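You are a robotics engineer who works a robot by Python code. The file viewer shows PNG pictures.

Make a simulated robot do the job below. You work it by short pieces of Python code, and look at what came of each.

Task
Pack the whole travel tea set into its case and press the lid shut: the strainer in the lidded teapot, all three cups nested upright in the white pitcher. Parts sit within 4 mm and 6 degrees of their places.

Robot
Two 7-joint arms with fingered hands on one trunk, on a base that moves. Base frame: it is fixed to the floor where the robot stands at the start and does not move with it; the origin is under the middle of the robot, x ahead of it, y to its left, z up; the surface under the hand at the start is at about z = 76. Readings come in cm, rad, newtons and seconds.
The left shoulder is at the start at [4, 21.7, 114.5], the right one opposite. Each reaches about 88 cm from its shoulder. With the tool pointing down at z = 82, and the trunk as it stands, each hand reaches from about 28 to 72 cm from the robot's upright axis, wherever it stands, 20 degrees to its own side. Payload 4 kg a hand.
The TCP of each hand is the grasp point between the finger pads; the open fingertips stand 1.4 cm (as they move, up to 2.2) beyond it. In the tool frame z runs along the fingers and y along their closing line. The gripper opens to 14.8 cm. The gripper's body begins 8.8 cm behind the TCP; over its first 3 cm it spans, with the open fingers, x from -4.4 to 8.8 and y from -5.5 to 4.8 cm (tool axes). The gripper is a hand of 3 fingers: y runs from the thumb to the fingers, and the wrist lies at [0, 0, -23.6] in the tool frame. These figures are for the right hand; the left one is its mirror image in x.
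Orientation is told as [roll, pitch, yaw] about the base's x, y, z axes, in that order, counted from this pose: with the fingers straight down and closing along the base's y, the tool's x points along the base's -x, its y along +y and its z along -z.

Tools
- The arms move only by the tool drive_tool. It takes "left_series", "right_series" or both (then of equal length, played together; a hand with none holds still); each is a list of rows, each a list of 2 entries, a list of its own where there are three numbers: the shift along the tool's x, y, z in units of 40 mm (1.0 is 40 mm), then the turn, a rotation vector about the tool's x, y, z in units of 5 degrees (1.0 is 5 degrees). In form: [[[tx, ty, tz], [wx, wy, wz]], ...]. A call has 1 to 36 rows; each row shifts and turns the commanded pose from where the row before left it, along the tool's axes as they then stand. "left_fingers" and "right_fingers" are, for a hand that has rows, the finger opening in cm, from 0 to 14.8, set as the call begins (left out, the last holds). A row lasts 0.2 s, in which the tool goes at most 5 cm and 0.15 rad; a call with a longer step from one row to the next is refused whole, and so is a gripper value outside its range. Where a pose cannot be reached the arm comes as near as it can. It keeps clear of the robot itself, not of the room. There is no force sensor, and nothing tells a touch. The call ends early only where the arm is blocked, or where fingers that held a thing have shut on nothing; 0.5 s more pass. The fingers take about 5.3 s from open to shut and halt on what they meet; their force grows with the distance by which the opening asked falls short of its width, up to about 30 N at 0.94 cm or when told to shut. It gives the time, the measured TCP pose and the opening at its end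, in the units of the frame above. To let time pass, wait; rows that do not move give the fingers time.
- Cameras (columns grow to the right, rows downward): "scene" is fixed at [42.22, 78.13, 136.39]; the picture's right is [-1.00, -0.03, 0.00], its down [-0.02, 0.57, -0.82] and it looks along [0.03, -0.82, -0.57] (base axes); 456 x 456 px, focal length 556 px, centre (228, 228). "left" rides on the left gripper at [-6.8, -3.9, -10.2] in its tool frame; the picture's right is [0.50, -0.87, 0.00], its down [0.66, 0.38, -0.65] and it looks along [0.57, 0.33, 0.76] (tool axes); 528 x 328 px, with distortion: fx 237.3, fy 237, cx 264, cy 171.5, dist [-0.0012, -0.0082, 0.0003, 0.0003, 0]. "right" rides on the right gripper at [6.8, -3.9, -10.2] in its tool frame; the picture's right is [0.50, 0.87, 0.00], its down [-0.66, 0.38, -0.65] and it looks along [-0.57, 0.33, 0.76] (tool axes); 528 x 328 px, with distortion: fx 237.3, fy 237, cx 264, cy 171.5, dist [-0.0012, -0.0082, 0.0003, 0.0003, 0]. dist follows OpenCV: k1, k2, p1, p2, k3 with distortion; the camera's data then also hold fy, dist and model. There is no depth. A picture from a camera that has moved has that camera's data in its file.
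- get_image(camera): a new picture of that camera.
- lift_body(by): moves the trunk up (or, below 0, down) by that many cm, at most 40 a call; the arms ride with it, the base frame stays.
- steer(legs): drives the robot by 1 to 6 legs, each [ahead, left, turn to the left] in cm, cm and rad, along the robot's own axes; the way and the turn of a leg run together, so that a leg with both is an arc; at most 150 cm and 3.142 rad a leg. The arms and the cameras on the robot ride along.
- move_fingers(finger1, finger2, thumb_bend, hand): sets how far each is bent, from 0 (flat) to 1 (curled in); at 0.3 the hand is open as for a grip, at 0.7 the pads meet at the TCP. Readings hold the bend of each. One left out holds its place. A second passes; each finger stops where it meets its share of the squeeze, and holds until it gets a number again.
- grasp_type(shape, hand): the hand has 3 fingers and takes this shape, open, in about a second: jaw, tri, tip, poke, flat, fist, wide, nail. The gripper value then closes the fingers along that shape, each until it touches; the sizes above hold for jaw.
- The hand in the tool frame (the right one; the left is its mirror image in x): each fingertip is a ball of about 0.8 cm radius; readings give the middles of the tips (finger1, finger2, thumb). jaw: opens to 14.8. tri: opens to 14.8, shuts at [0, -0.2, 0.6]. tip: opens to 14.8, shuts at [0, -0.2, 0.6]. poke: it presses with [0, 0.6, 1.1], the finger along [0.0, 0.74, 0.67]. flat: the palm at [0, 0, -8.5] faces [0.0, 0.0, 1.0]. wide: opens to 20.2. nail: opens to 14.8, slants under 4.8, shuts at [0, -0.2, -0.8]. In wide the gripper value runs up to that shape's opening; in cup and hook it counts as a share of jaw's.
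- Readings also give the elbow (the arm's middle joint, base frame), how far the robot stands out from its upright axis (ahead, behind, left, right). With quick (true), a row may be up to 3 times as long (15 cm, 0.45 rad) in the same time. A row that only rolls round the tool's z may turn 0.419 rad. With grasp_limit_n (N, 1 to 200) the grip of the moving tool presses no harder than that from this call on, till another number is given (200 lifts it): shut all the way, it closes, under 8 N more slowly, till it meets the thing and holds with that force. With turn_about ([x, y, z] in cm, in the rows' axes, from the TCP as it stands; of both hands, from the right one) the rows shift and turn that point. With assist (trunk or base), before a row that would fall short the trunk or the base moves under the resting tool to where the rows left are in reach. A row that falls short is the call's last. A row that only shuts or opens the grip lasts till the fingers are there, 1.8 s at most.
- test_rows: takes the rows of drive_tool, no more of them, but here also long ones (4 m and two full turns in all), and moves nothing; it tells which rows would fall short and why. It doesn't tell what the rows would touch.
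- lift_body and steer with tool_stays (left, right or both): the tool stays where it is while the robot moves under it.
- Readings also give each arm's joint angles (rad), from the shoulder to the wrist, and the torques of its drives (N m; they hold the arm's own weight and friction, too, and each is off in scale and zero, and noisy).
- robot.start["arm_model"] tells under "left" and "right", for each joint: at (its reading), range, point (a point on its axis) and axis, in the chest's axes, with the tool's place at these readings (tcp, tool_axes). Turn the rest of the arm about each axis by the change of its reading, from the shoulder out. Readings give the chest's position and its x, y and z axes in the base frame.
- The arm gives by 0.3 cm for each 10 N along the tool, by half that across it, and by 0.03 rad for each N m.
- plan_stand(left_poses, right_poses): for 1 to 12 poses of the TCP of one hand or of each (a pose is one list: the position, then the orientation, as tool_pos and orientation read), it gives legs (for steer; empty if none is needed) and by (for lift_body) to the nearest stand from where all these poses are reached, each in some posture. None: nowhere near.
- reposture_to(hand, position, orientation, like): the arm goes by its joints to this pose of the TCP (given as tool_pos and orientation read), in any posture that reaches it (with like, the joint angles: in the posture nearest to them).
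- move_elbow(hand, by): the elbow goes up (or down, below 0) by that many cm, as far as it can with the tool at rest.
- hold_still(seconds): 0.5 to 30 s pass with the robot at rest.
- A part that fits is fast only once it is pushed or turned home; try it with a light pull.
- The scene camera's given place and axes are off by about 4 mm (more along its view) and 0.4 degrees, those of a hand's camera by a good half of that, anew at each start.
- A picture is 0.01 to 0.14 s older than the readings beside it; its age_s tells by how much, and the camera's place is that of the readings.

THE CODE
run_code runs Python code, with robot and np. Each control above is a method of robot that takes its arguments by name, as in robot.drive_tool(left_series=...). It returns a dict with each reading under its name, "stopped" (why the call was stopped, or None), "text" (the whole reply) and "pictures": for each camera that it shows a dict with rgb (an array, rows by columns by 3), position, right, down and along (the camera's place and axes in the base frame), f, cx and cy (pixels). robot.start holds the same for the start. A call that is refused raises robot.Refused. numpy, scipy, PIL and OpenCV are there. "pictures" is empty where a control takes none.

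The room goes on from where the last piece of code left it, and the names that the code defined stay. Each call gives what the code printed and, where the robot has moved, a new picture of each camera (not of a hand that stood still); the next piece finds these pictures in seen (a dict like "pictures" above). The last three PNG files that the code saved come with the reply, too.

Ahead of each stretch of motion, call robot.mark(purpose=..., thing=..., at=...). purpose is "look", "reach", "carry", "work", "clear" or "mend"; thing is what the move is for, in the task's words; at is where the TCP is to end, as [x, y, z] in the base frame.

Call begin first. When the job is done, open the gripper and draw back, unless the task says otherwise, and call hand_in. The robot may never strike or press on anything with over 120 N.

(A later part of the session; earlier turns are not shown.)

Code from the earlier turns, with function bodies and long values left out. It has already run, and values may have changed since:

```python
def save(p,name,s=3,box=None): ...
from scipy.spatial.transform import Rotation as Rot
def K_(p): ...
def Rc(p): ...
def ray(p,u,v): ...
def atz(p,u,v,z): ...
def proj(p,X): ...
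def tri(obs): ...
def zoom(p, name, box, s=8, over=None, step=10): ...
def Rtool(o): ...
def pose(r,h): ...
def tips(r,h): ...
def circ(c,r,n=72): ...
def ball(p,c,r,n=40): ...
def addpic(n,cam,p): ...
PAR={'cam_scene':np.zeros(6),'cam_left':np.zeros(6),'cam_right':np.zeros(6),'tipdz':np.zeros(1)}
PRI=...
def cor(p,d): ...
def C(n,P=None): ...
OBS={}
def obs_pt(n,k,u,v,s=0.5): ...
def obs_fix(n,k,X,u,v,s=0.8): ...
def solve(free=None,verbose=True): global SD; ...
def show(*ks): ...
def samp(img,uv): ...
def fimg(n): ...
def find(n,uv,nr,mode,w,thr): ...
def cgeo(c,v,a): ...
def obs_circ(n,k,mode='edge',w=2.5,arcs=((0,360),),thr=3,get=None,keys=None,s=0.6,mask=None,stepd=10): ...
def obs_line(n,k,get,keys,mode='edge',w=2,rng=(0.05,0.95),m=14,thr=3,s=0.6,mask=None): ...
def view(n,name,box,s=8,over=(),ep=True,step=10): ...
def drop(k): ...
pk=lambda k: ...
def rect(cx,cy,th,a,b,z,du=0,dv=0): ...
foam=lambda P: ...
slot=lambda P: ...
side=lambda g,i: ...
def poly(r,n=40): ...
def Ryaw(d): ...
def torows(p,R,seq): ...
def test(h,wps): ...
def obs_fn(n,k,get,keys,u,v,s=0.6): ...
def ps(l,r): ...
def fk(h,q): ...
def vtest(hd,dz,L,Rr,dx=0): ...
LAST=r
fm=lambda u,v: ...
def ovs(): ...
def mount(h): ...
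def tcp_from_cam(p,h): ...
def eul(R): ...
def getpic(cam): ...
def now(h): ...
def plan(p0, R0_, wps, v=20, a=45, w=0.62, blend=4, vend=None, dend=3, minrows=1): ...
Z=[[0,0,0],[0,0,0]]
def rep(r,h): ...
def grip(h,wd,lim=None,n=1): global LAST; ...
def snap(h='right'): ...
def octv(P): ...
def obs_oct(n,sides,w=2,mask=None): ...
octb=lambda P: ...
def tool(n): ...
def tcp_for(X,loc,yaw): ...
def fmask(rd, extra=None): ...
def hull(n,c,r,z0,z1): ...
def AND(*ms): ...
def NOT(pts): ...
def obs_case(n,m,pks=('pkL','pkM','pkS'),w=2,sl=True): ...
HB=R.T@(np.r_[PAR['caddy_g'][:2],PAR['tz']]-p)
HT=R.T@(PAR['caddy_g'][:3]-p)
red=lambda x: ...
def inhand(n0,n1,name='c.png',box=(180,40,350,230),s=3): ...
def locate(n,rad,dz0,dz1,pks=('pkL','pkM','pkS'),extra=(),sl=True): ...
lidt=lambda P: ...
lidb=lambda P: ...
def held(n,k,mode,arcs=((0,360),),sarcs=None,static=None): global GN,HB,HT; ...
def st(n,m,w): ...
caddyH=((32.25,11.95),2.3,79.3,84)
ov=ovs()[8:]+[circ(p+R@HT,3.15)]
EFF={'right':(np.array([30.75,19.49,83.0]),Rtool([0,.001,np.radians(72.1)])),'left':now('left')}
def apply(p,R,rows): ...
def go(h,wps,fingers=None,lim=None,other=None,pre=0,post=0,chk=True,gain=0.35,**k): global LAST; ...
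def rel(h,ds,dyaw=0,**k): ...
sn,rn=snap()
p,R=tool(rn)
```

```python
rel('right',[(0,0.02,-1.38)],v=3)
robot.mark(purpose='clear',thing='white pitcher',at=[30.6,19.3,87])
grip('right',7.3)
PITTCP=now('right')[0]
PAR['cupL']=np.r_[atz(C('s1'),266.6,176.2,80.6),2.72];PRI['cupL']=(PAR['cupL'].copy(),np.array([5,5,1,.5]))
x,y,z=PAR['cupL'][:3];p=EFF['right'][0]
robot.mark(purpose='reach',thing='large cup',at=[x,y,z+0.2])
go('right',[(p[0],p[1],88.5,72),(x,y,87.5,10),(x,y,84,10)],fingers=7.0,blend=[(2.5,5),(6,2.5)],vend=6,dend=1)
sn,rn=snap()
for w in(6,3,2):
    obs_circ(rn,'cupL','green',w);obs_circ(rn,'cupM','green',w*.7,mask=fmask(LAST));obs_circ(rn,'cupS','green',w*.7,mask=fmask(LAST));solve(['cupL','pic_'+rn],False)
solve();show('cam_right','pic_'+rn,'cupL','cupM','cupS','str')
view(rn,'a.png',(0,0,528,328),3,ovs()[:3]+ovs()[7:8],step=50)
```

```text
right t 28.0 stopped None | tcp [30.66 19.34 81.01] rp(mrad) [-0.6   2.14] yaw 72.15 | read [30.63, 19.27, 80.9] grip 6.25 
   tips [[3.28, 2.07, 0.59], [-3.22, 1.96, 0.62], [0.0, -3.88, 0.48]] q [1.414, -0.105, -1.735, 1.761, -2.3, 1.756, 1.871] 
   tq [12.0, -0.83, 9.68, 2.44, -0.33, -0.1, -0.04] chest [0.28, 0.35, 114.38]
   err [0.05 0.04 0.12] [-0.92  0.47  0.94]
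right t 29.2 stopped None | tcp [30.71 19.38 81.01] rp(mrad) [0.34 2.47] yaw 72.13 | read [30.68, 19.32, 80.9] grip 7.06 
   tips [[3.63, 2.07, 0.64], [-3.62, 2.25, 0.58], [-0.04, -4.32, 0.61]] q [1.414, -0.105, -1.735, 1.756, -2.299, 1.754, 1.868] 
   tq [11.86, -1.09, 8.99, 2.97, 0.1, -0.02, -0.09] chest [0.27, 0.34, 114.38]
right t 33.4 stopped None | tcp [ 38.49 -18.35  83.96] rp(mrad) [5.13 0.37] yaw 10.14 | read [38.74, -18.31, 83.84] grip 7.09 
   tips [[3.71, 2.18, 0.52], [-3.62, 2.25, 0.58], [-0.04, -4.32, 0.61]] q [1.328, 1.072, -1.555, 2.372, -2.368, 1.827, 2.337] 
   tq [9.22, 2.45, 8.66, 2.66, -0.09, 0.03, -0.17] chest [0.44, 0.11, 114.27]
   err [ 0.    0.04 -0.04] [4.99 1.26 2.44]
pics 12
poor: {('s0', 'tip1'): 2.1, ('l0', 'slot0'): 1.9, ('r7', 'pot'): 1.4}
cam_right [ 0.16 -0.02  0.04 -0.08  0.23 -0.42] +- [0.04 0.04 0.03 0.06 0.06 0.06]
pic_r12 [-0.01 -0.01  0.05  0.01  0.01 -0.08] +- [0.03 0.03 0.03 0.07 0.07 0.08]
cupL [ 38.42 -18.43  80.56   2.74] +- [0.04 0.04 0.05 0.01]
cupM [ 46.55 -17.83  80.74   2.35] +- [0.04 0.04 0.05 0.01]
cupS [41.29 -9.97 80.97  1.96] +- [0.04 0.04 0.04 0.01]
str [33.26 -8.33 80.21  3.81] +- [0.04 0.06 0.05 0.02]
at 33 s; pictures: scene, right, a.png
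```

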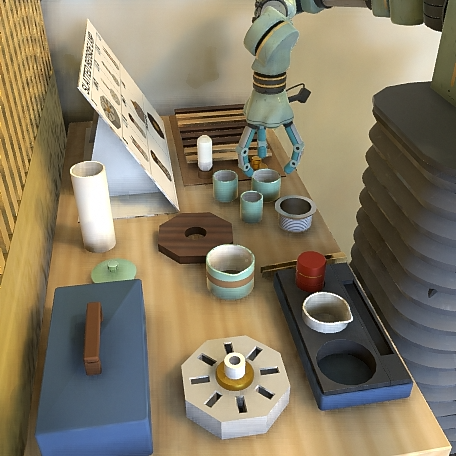

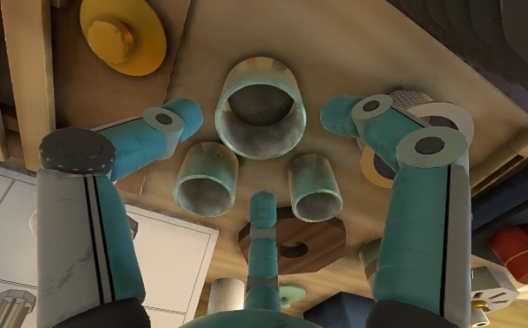

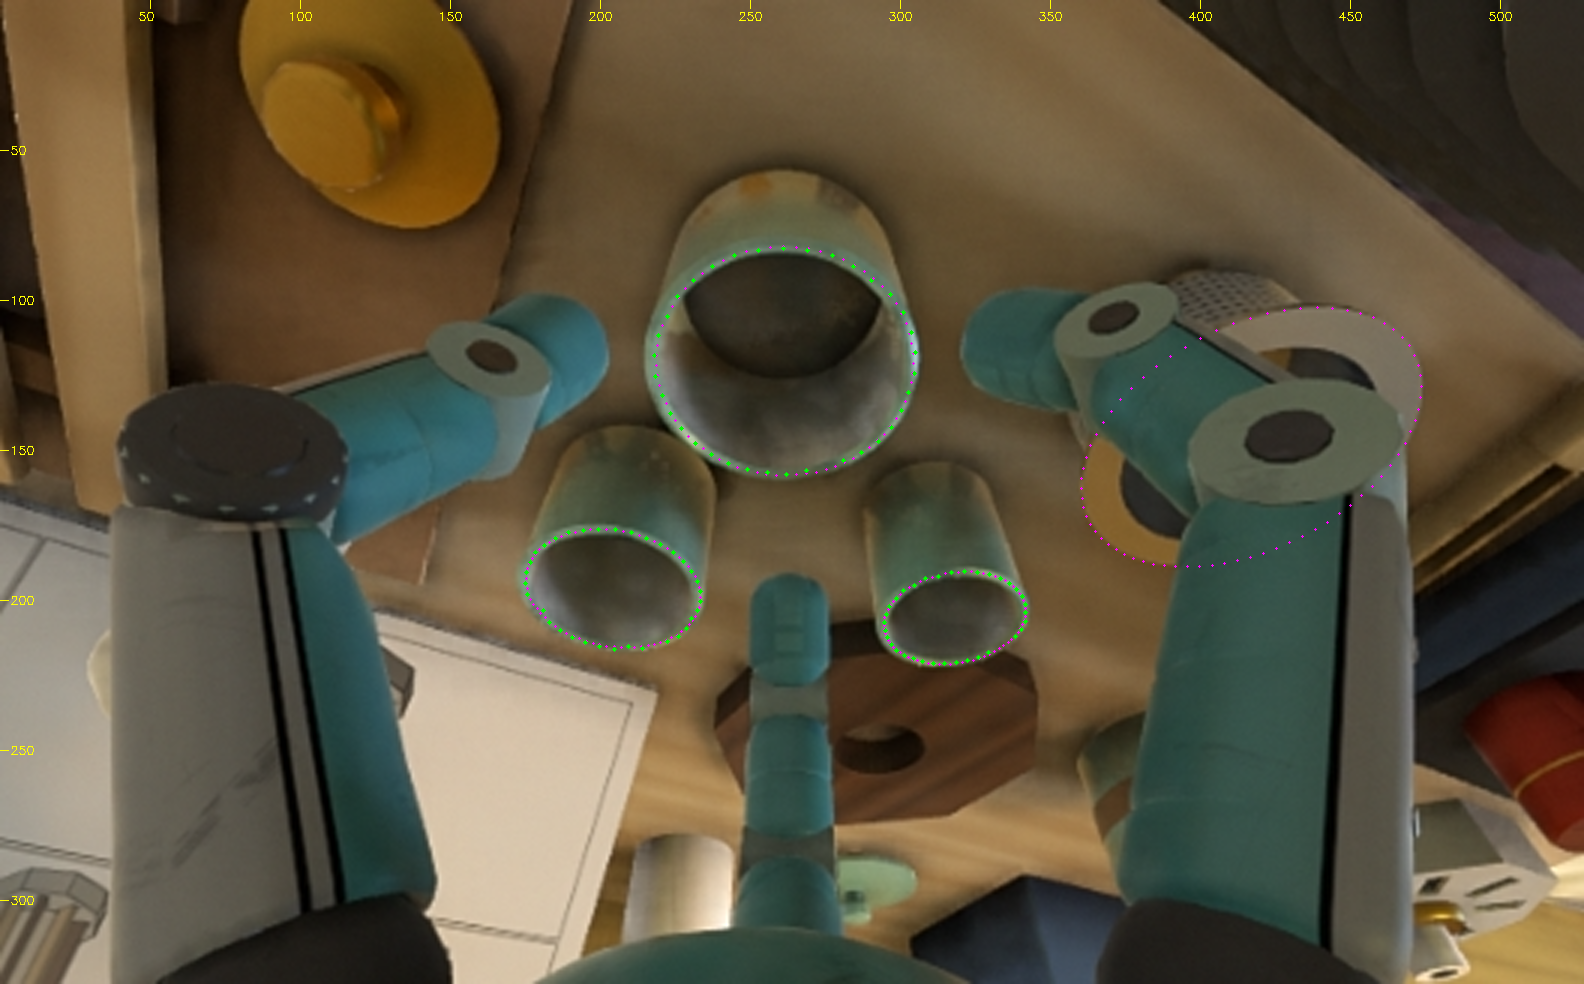

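```python
def floorz(n,k,v_obs,rin):
    zs=np.arange(76,77.5,.02);vs=[proj(C(n),circ(np.r_[PAR[k][:2],z],rin))[:,1].max() for z in zs];return np.interp(v_obs,vs,zs)-PAR['tz'][0]
print('floor',floorz('r8','pit2_g',157.7,3.02),floorz('r12','cupL',125.7,2.62))
PAR['pitP']=np.r_[PAR['pkM'][:2],81.13,3.14];PRI['pitP']=(PAR['pitP'].copy(),np.array([.15,.15,.15,.02]))
for w in(2,1.3): obs_circ('s12','pitP','ridge',w,arcs=((185,460),));solve(['pitP'],False)
show('pitP')
x,y,z=PAR['cupL'][:3]
go('right',[(x,y,z+0.2,10)],v=7,fingers=6.6)
grip('right',0,lim=7,n=2)
sn,rn=snap()
def st(n,m,w): obs_circ(n,'cupM','green',w,mask=m);obs_circ(n,'cupS','green',w,mask=m)
held(rn,'cupL','green',static=st)
```

```text
floor 0.17450688086253763 0.16888312222552315
pitP [30.61 19.48 81.05  3.15] +- [0.03 0.11 0.1  0.02]
right t 34.6 stopped None | tcp [ 38.46 -18.35  80.56] rp(mrad) [3.93 1.03] yaw 10.20 | read [38.63, -18.27, 80.39] grip 6.67 
   tips [[3.53, 2.16, 0.61], [-3.44, 2.04, 0.61], [0.03, -4.09, 0.55]] q [1.244, 1.058, -1.581, 2.337, -2.438, 1.765, 2.358] 
   tq [8.52, 3.56, 8.25, 3.84, -0.26, -0.07, -0.07] chest [0.45, 0.11, 114.27]
   err [ 0.03  0.08 -0.2 ] [3.69 1.7  3.55]
right t 35.9 stopped None | tcp [ 38.44 -18.4   80.57] rp(mrad) [3.89 0.72] yaw 10.20 | read [38.62, -18.32, 80.39] grip 5.24 
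   tips [[2.93, 1.79, 0.67], [-2.89, 1.75, 0.62], [0.01, -3.5, 0.55]] q [1.244, 1.059, -1.581, 2.339, -2.438, 1.765, 2.356] 
   tq [8.97, 3.17, 8.44, 3.71, -0.11, 0.04, -0.07] chest [0.45, 0.11, 114.27]
pics 13
cupL [ 38.42 -18.43  80.56   2.74] +- [ 0. -0.  0.  0.]
cupL_g [ 38.46 -18.3   80.58   2.74] +- [0.03 0.02 0.03 0.01]
pic_r13 [ 0.02  0.01  0.02  0.06 -0.06 -0.18] +- [0.02 0.02 0.02 0.07 0.07 0.06]
in hand [-0.04  0.02  4.6 ] [-0.03  0.05 -0.01]
at 36 s; pictures: scene, right, a.png
```

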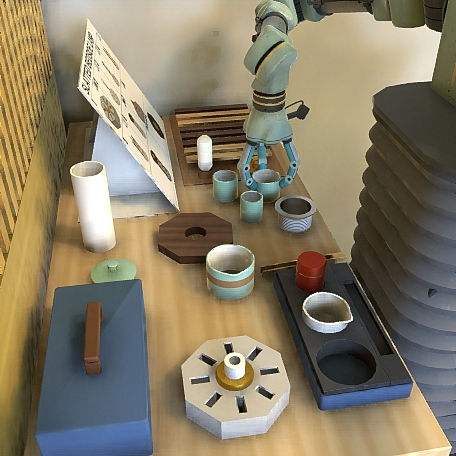

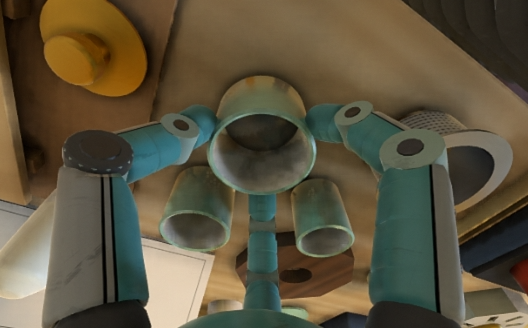

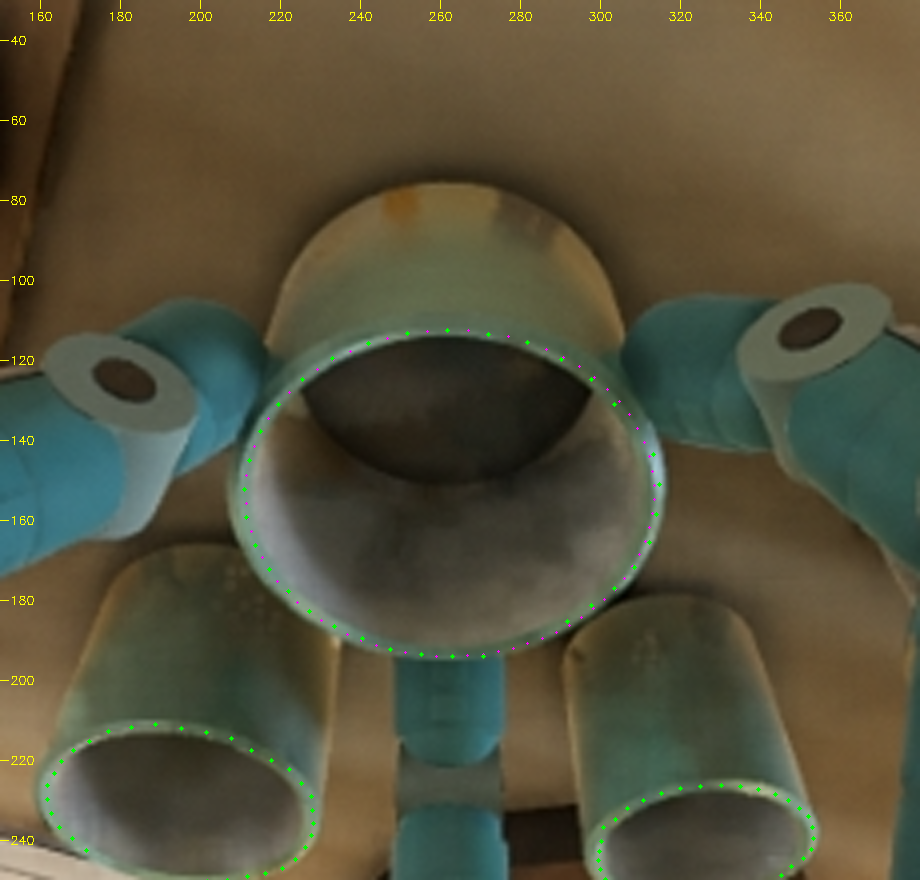

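```python
p=EFF['right'][0];T=tcp_for(np.r_[30.62,19.42,81.1+0.5],HB,72);print(T)
robot.mark(purpose='carry',thing='large cup',at=[T[0],T[1],82.5])
go('right',[(p[0],p[1],89.5,10),(T[0],T[1],90.3,72),(*T,72)],blend=[(3,4),(3,2)],vend=4,dend=1)
sn,rn=snap()
def rimcheck(n,k,mode,arcs,rad,sarcs=None,**kw):
    m=locate(n,rad,-4.6,0.3,extra=[caddyH,(PAR['pitP'],4.2,79.3,81.2)],**kw)
    for w in(2.5,1.8):
        obs_circ(n,k,mode,w,arcs=arcs);solve([k,'pic_'+n],False)
    p,R=tool(n);show(k);print('bottom',p+R@HB,'offset',(p+R@HB-PAR[k][:3]),' by EFF',EFF['right'][0]+EFF['right'][1]@HB-PAR[k][:3]);inhand(GN,n)
    ov=[circ(PAR[k],PAR[k][3]),circ(p+R@HT,rad-.3),circ(p+R@HB+[0,0,.35],rad-.18)]
    view(n,'a.png',(170,30,350,240),5,ov,step=20);view('s'+n[1:],'b.png',(280,230,380,340),9,ov)
rimcheck(rn,'pitP','ridge',((215,350),),3.04)
```

```text
[30.63 19.38 86.2 ]
right t 40.4 stopped None | tcp [30.72 19.43 86.09] rp(mrad) [-1.87 -6.62] yaw 71.93 | read [30.69, 19.33, 85.99] grip 5.29 
   tips [[3.05, 1.77, 0.57], [-2.74, 1.65, 0.63], [0.01, -3.5, 0.55]] q [1.501, -0.098, -1.662, 1.799, -2.238, 1.817, 1.862] 
   tq [13.34, 0.49, 10.72, 2.28, -0.15, 0.01, -0.08] chest [0.32, 0.29, 114.45]
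   err [ 0.09  0.05 -0.11] [ 5.71 -3.82 -1.25]
pics 14
pic_r14 [ 0.04 -0.03 -0.01 -0.05 -0.07  0.  ] +- [0.03 0.03 0.04 0.07 0.07 0.07]
pitP [30.64 19.46 81.04  3.15] +- [0.02 0.03 0.03 0.01]
bottom [30.66 19.47 81.46] offset [0.02 0.01 0.42]  by EFF [ 0.01 -0.01  0.52]
at 40 s; pictures: scene, right, c.png, a.png, b.png
```

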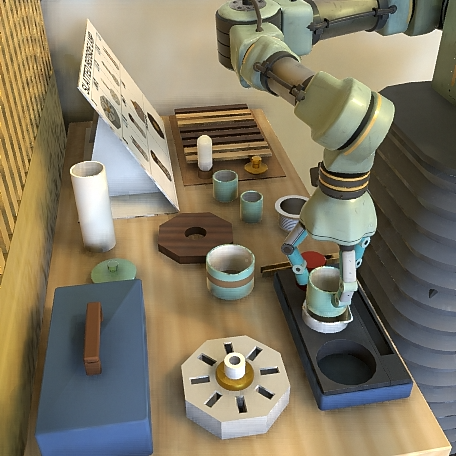

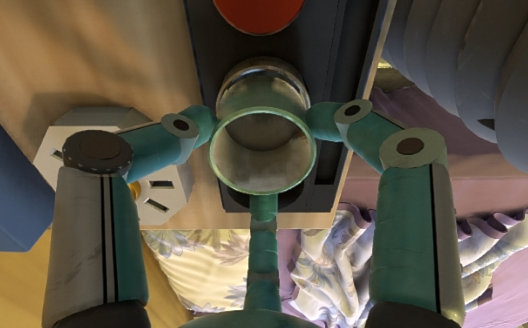

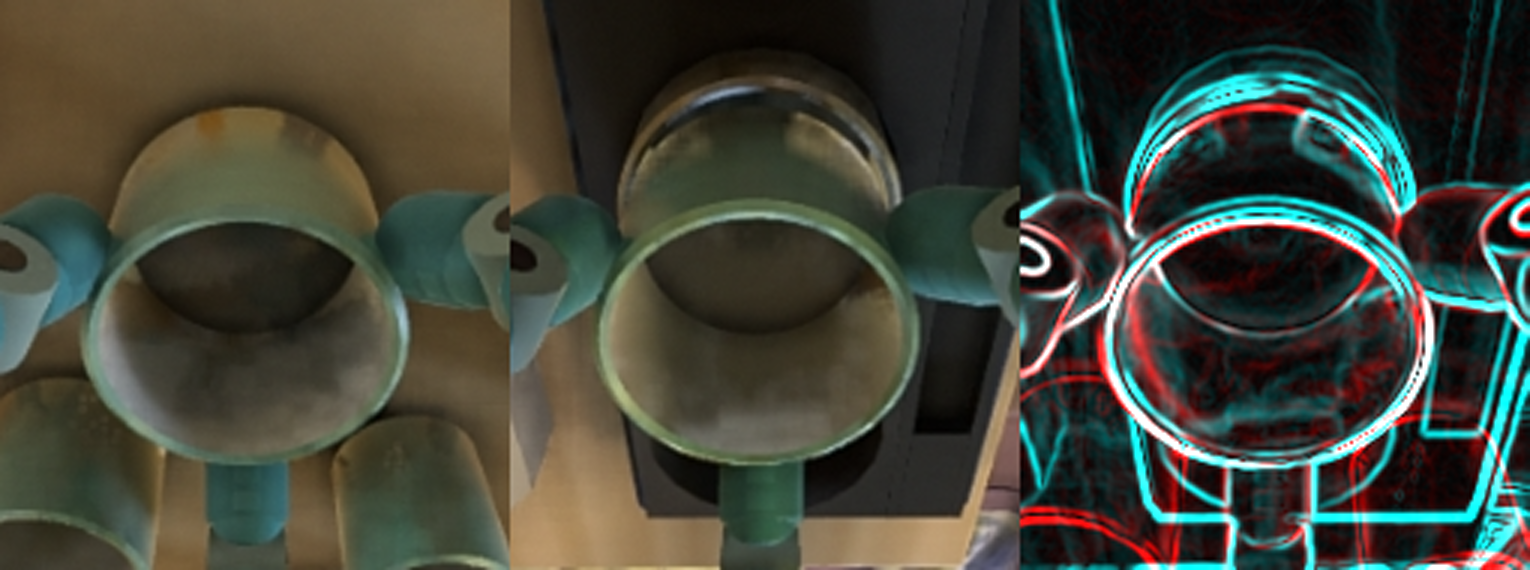

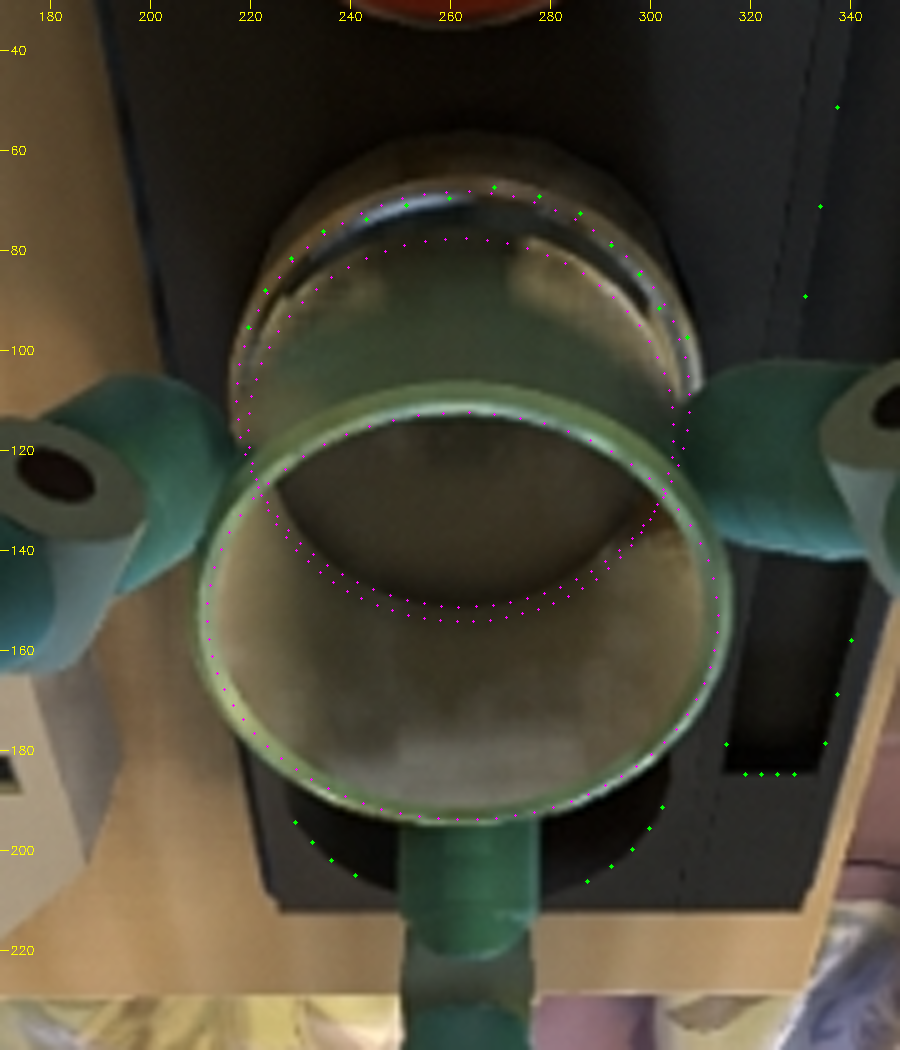

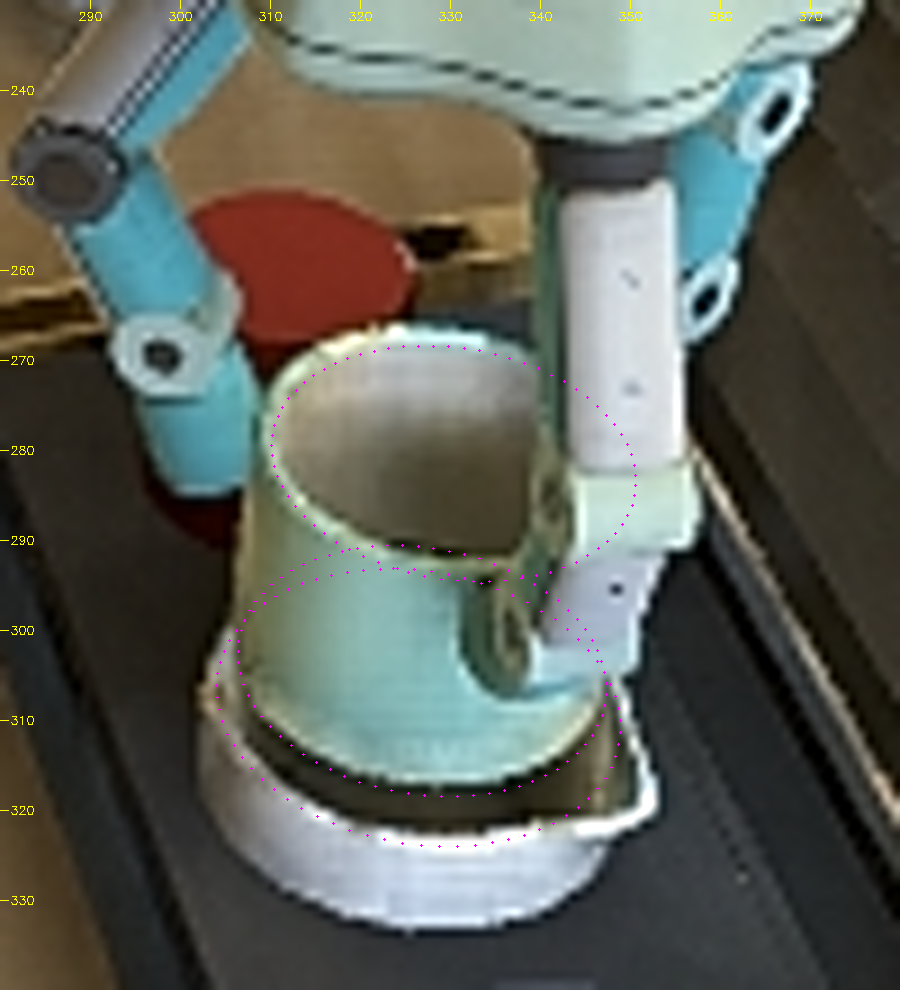

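```python
rel('right',[(0.0,0.02,-1.6)],v=3)
sn,rn=snap();inhand('r14',rn)
```

```text
right t 41.5 stopped None | tcp [30.85 19.34 84.57] rp(mrad) [-2.11 -3.7 ] yaw 72.02 | read [30.81, 19.3, 84.46] grip 5.23 
   tips [[2.99, 1.86, 0.57], [-2.87, 1.69, 0.59], [0.01, -3.5, 0.55]] q [1.473, -0.096, -1.684, 1.791, -2.258, 1.796, 1.866] 
   tq [12.68, -0.42, 9.99, 1.86, -0.36, -0.06, -0.08] chest [0.32, 0.3, 114.45]
   err [ 0.19 -0.08  0.01] [ 0.87 -1.82  0.82]
pics 15
at 41 s; pictures: scene, right, c.png
```

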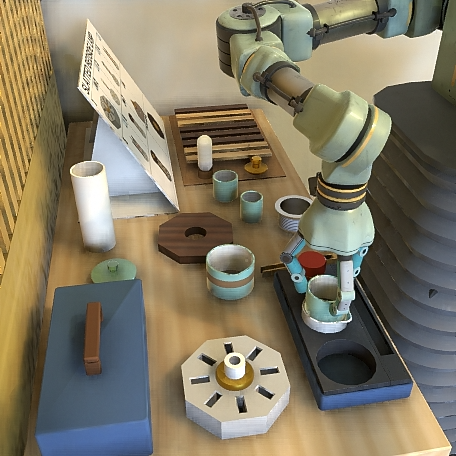

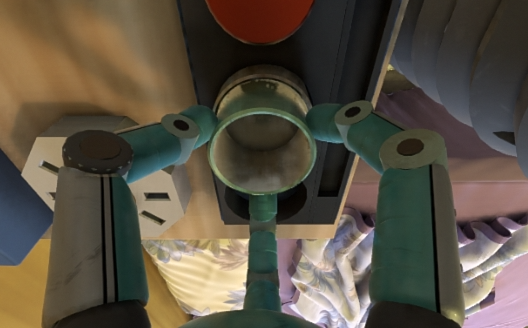

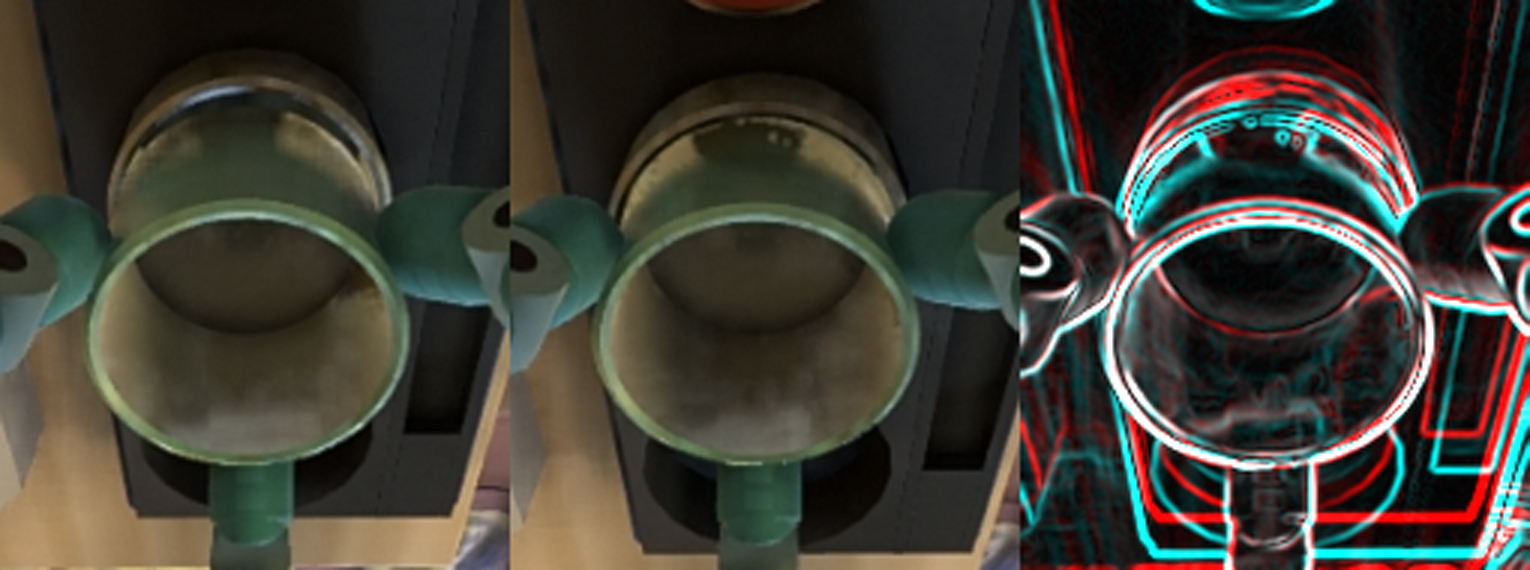

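```python
print('bulb',atz(C('s1'),205,175,76.2),'board',atz(C('s1'),179.5,211,76.2))
rel('right',[(-0.09,0.03,82.47-EFF['right'][0][2])],v=4)
robot.mark(purpose='clear',thing='large cup',at=[30.6,19.4,87])
grip('right',6.2)
x,y,z=PAR['cupM'][:3];p=EFF['right'][0]
robot.mark(purpose='reach',thing='middle cup',at=[x,y,z+0.2])
go('right',[(p[0],p[1],88.5,72),(x,y,87.5,45),(x,y,83.6,45)],blend=[(2.5,5),(6,2.5)],vend=6,dend=1)
sn,rn=snap()
for w in(4,2):
    obs_circ(rn,'cupM','green',w);obs_circ(rn,'cupS','green',w,mask=fmask(LAST));solve(['pic_'+rn],False)
solve();show('cam_right','pic_'+rn,'cupM','cupS')
view(rn,'a.png',(100,30,428,300),3,ovs()[1:3],step=50)
view(sn,'b.png',(280,240,380,340),9,[circ(PAR['pitP'],3.15),circ(PAR['pitP'][:3]+[0,0,.5],2.74)])
```

```text
bulb [ 51.36 -26.17  76.2 ] board [ 55.3  -11.95  76.2 ]
right t 42.5 stopped None | tcp [30.63 19.29 82.38] rp(mrad) [-2.01 -1.91] yaw 71.98 | read [30.8, 19.38, 82.3] grip 5.23 
   tips [[2.99, 1.86, 0.57], [-2.87, 1.69, 0.59], [0.01, -3.5, 0.55]] q [1.436, -0.101, -1.716, 1.775, -2.285, 1.772, 1.871] 
   tq [12.62, -0.61, 9.94, 1.9, -0.27, -0.06, -0.15] chest [0.31, 0.29, 114.45]
   err [-0.01 -0.13 -0.09] [-1.11 -0.53 -0.27]
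right t 43.6 stopped None | tcp [30.6  19.3  82.33] rp(mrad) [-2.27 -1.67] yaw 71.99 | read [30.77, 19.39, 82.26] grip 6.09 
   tips [[3.45, 2.03, 0.57], [-3.25, 2.03, 0.55], [0.0, -3.96, 0.6]] q [1.436, -0.101, -1.716, 1.775, -2.285, 1.77, 1.873] 
   tq [12.77, -0.74, 10.19, 2.42, -0.17, -0.02, -0.09] chest [0.32, 0.29, 114.45]
right t 47.6 stopped None | tcp [ 46.52 -17.89  83.73] rp(mrad) [1.06 2.22] yaw 45.35 | read [46.59, -17.88, 83.71] grip 6.1 
   tips [[3.45, 2.03, 0.57], [-3.3, 1.89, 0.63], [0.0, -3.96, 0.6]] q [1.478, 0.986, -1.702, 2.073, -2.232, 1.696, 1.578] 
   tq [10.65, 0.94, 9.74, 2.53, -0.22, 0.01, -0.02] chest [0.33, 0.22, 114.57]
   err [-0.02 -0.06  0.13] [-0.82  2.31  6.1 ]
pics 16
poor: {('s0', 'tip1'): 2.1, ('l0', 'slot0'): 1.9, ('r7', 'pot'): 1.4, ('r14', 'pitP'): 1.9}
cam_right [ 0.18 -0.02  0.05 -0.06  0.22 -0.42] +- [0.03 0.04 0.03 0.06 0.06 0.05]
pic_r16 [-0.   -0.02 -0.02  0.02  0.02 -0.04] +- [0.03 0.03 0.03 0.07 0.07 0.07]
cupM [ 46.54 -17.8   80.76   2.34] +- [0.04 0.04 0.04 0.01]
cupS [41.28 -9.96 80.97  1.96] +- [0.03 0.03 0.04 0.01]
at 48 s; pictures: scene, right, a.png, b.png
```

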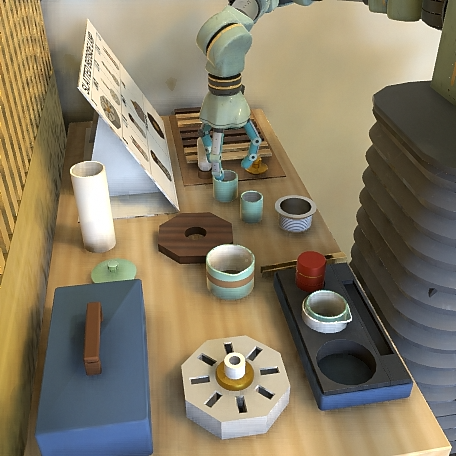

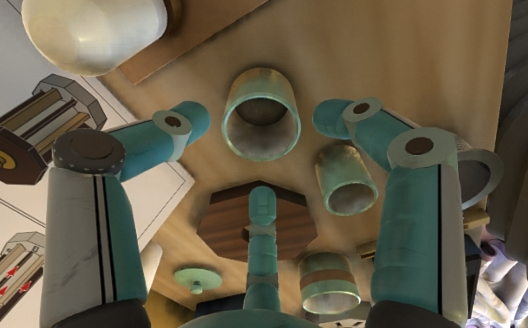

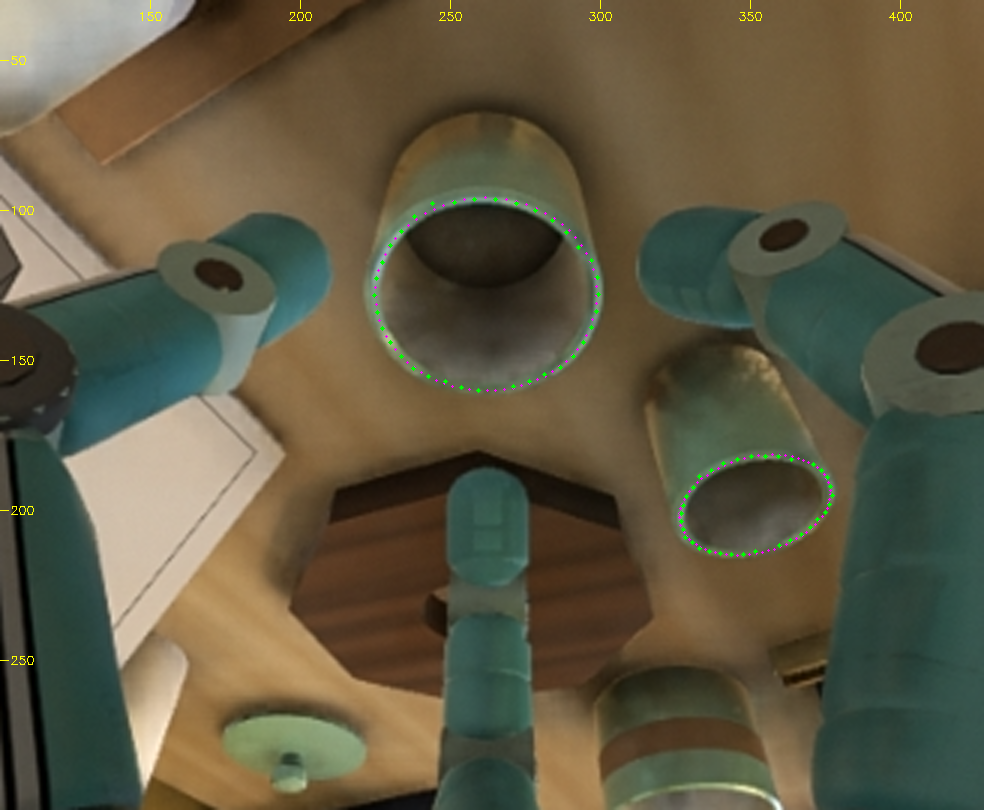

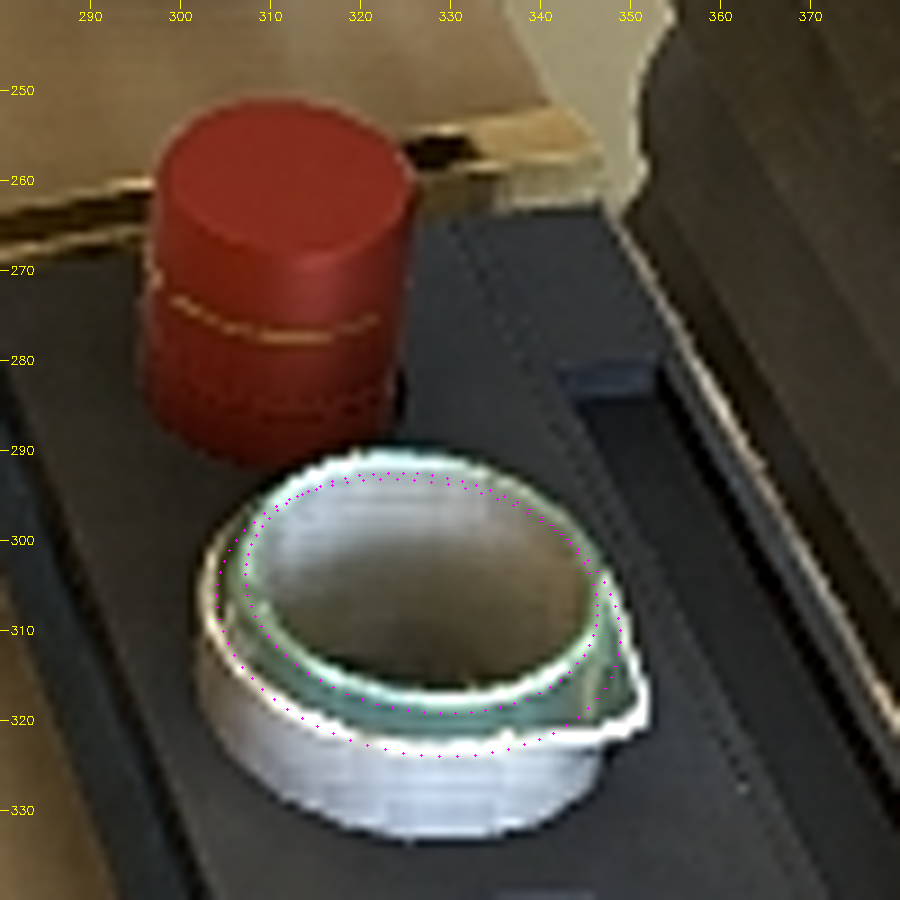

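```python
OBS.pop(('r14','pitP'));solve(['pitP'],False)
PAR['cLP']=np.r_[30.65,19.3,81.7,2.74];PRI['cLP']=(PAR['cLP'].copy(),np.array([.15,.15,.15,.02]))
for w in(2,1.3): obs_circ('s16','cLP','green',w,arcs=((0,360),));solve(['cLP'],False)
show('pitP','cLP')
x,y,z=PAR['cupM'][:3]
go('right',[(x,y,z+0.3,45)],v=7,fingers=5.7)
grip('right',0,lim=7,n=2)
sn,rn=snap()
def st(n,m,w): obs_circ(n,'cupS','green',w,mask=m)
held(rn,'cupM','green',static=st)
```

```text
pitP [30.6  19.47 81.05  3.15] +- [0. 0. 0. 0.]
cLP [30.58 19.35 81.65  2.74] +- [0.03 0.11 0.1  0.01]
right t 48.7 stopped None | tcp [ 46.64 -17.72  81.16] rp(mrad) [1.06 2.14] yaw 45.27 | read [46.74, -17.62, 81.23] grip 5.65 
   tips [[3.13, 1.78, 0.56], [-3.08, 1.8, 0.64], [-0.04, -3.58, 0.57]] q [1.419, 0.97, -1.709, 2.046, -2.267, 1.649, 1.599] 
   tq [10.57, 1.48, 9.58, 2.37, -0.32, -0.1, -0.03] chest [0.33, 0.22, 114.57]
   err [0.1  0.08 0.1 ] [-0.76  2.26  4.65]
right t 50.1 stopped None | tcp [ 46.61 -17.74  81.12] rp(mrad) [1.28 1.81] yaw 45.28 | read [46.73, -17.65, 81.19] grip 4.66 
   tips [[2.69, 1.66, 0.6], [-2.48, 1.52, 0.44], [-0.04, -3.06, 0.61]] q [1.419, 0.97, -1.709, 2.046, -2.267, 1.648, 1.599] 
   tq [11.16, 1.94, 9.86, 2.75, -0.21, 0.02, -0.09] chest [0.33, 0.22, 114.57]
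pics 17
cupM [ 46.54 -17.8   80.76   2.34] +- [ 0. -0.  0.  0.]
cupM_g [ 46.54 -17.71  80.78   2.35] +- [0.02 0.04 0.04 0.01]
pic_r17 [ 0.01 -0.01 -0.   -0.01  0.    0.02] +- [0.03 0.02 0.04 0.07 0.07 0.08]
in hand [0.02 0.07 5.13] [0.03 0.07 0.34]
at 50 s; pictures: scene, right, a.png
```

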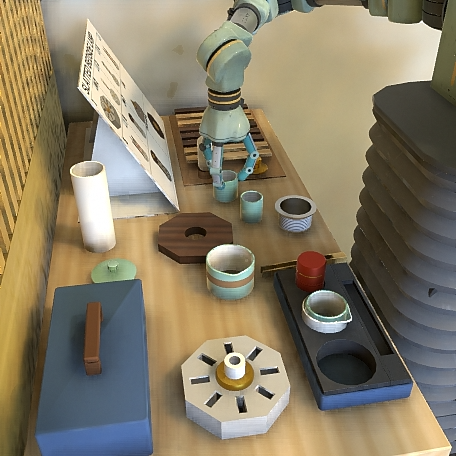

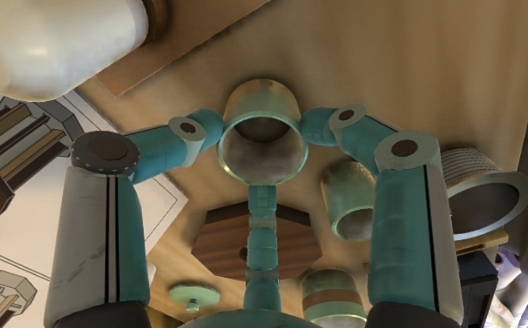

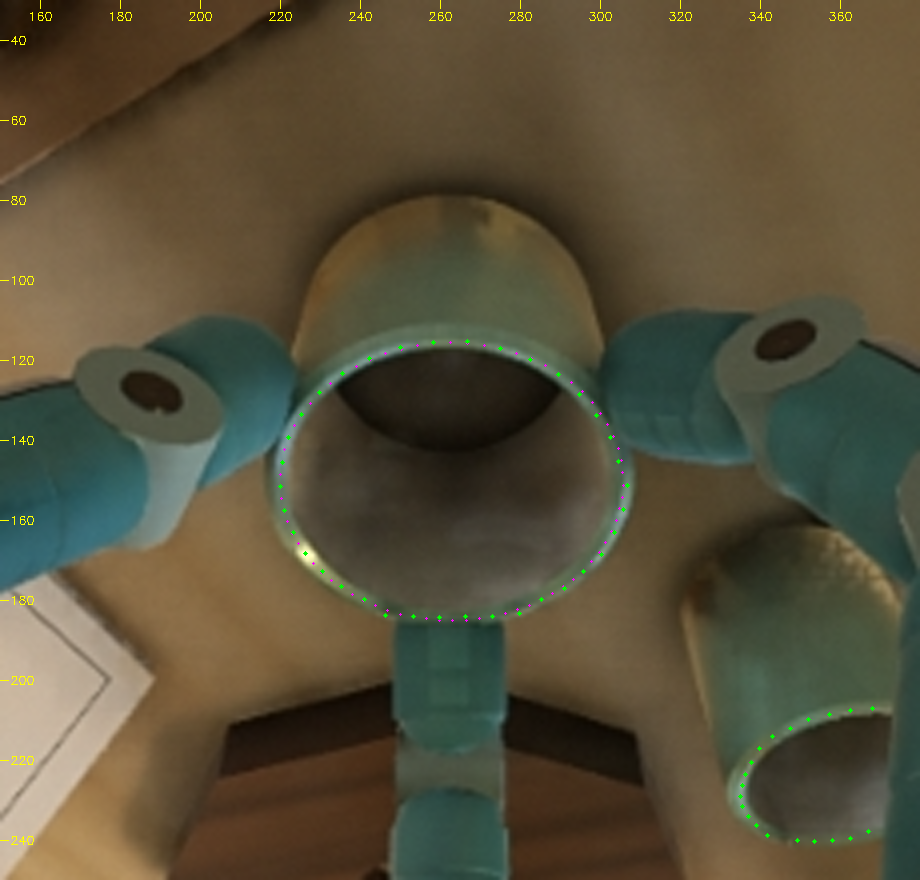

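```python
def rim_in_hand(n,rad,mode='green',arcs=((0,360),)):
    p,R=tool(n);PAR['tmp']=np.r_[p+R@HT,rad];PRI['tmp']=(PAR['tmp'].copy(),np.array([.5,.5,.5,.003]))
    for w in(3,2): obs_circ(n,'tmp',mode,w,arcs=arcs);solve(['tmp'],False)
    OBS.pop((n,'tmp'));return R.T@(PAR['tmp'][:3]-p)
p=EFF['right'][0];T=tcp_for(np.r_[30.58,19.36,81.68+0.55],HB,72);print(T)
robot.mark(purpose='carry',thing='middle cup',at=[T[0],T[1],83.1])
rel('right',[(0,0,2)],v=8)
sn,rn=snap();a=rim_in_hand(GN,2.345);b=rim_in_hand(rn,2.345);print(a,b)
if abs(a-b).max()<0.13:
    go('right',[(p[0],p[1],90.3,45),(T[0],T[1],90.8,72),(*T,72)],blend=[(3,4),(3,2)],vend=4,dend=1)
    sn,rn=snap();print(rim_in_hand(rn,2.345))
    rimcheck(rn,'cLP','green',((215,350),),2.645)
else: inhand(GN,rn)
```

```text
[30.65 19.36 87.36]
right t 51.4 stopped None | tcp [ 46.65 -17.75  83.05] rp(mrad) [0.57 0.63] yaw 45.29 | read [46.87, -17.62, 82.85] grip 4.67 
   tips [[2.69, 1.66, 0.6], [-2.48, 1.52, 0.44], [-0.04, -3.06, 0.61]] q [1.457, 0.977, -1.696, 2.063, -2.244, 1.688, 1.583] 
   tq [11.52, 1.22, 9.95, 2.18, -0.16, 0.04, -0.12] chest [0.33, 0.22, 114.57]
   err [ 0.08  0.02 -0.05] [0.22 0.06 3.38]
pics 18
[0.03 0.07 0.33] [0.04 0.06 0.34]
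right t 55.1 stopped None | tcp [30.69 19.45 87.28] rp(mrad) [-1.18  4.63] yaw 71.68 | read [30.76, 19.64, 87.14] grip 4.61 
   tips [[2.77, 1.55, 0.64], [-2.53, 1.31, 0.47], [0.0, -3.23, 0.58]] q [1.525, -0.108, -1.644, 1.789, -2.21, 1.834, 1.854] 
   tq [12.53, 0.1, 10.27, 1.87, -0.3, -0.1, -0.04] chest [0.39, 0.34, 114.51]
   err [ 0.04  0.09 -0.08] [-4.76  0.32 -5.51]
pics 19
[ 0.07 -0.05  0.31]
pic_r19 [ 0.03  0.06 -0.01  0.12 -0.05 -0.04] +- [0.03 0.03 0.04 0.07 0.07 0.08]
cLP [30.58 19.3  81.61  2.74] +- [0.02 0.03 0.03 0.01]
bottom [30.56 19.5  82.21] offset [-0.02  0.19  0.61]  by EFF [0.02 0.08 0.6 ]
at 55 s; pictures: scene, right, c.png, a.png, b.png
```

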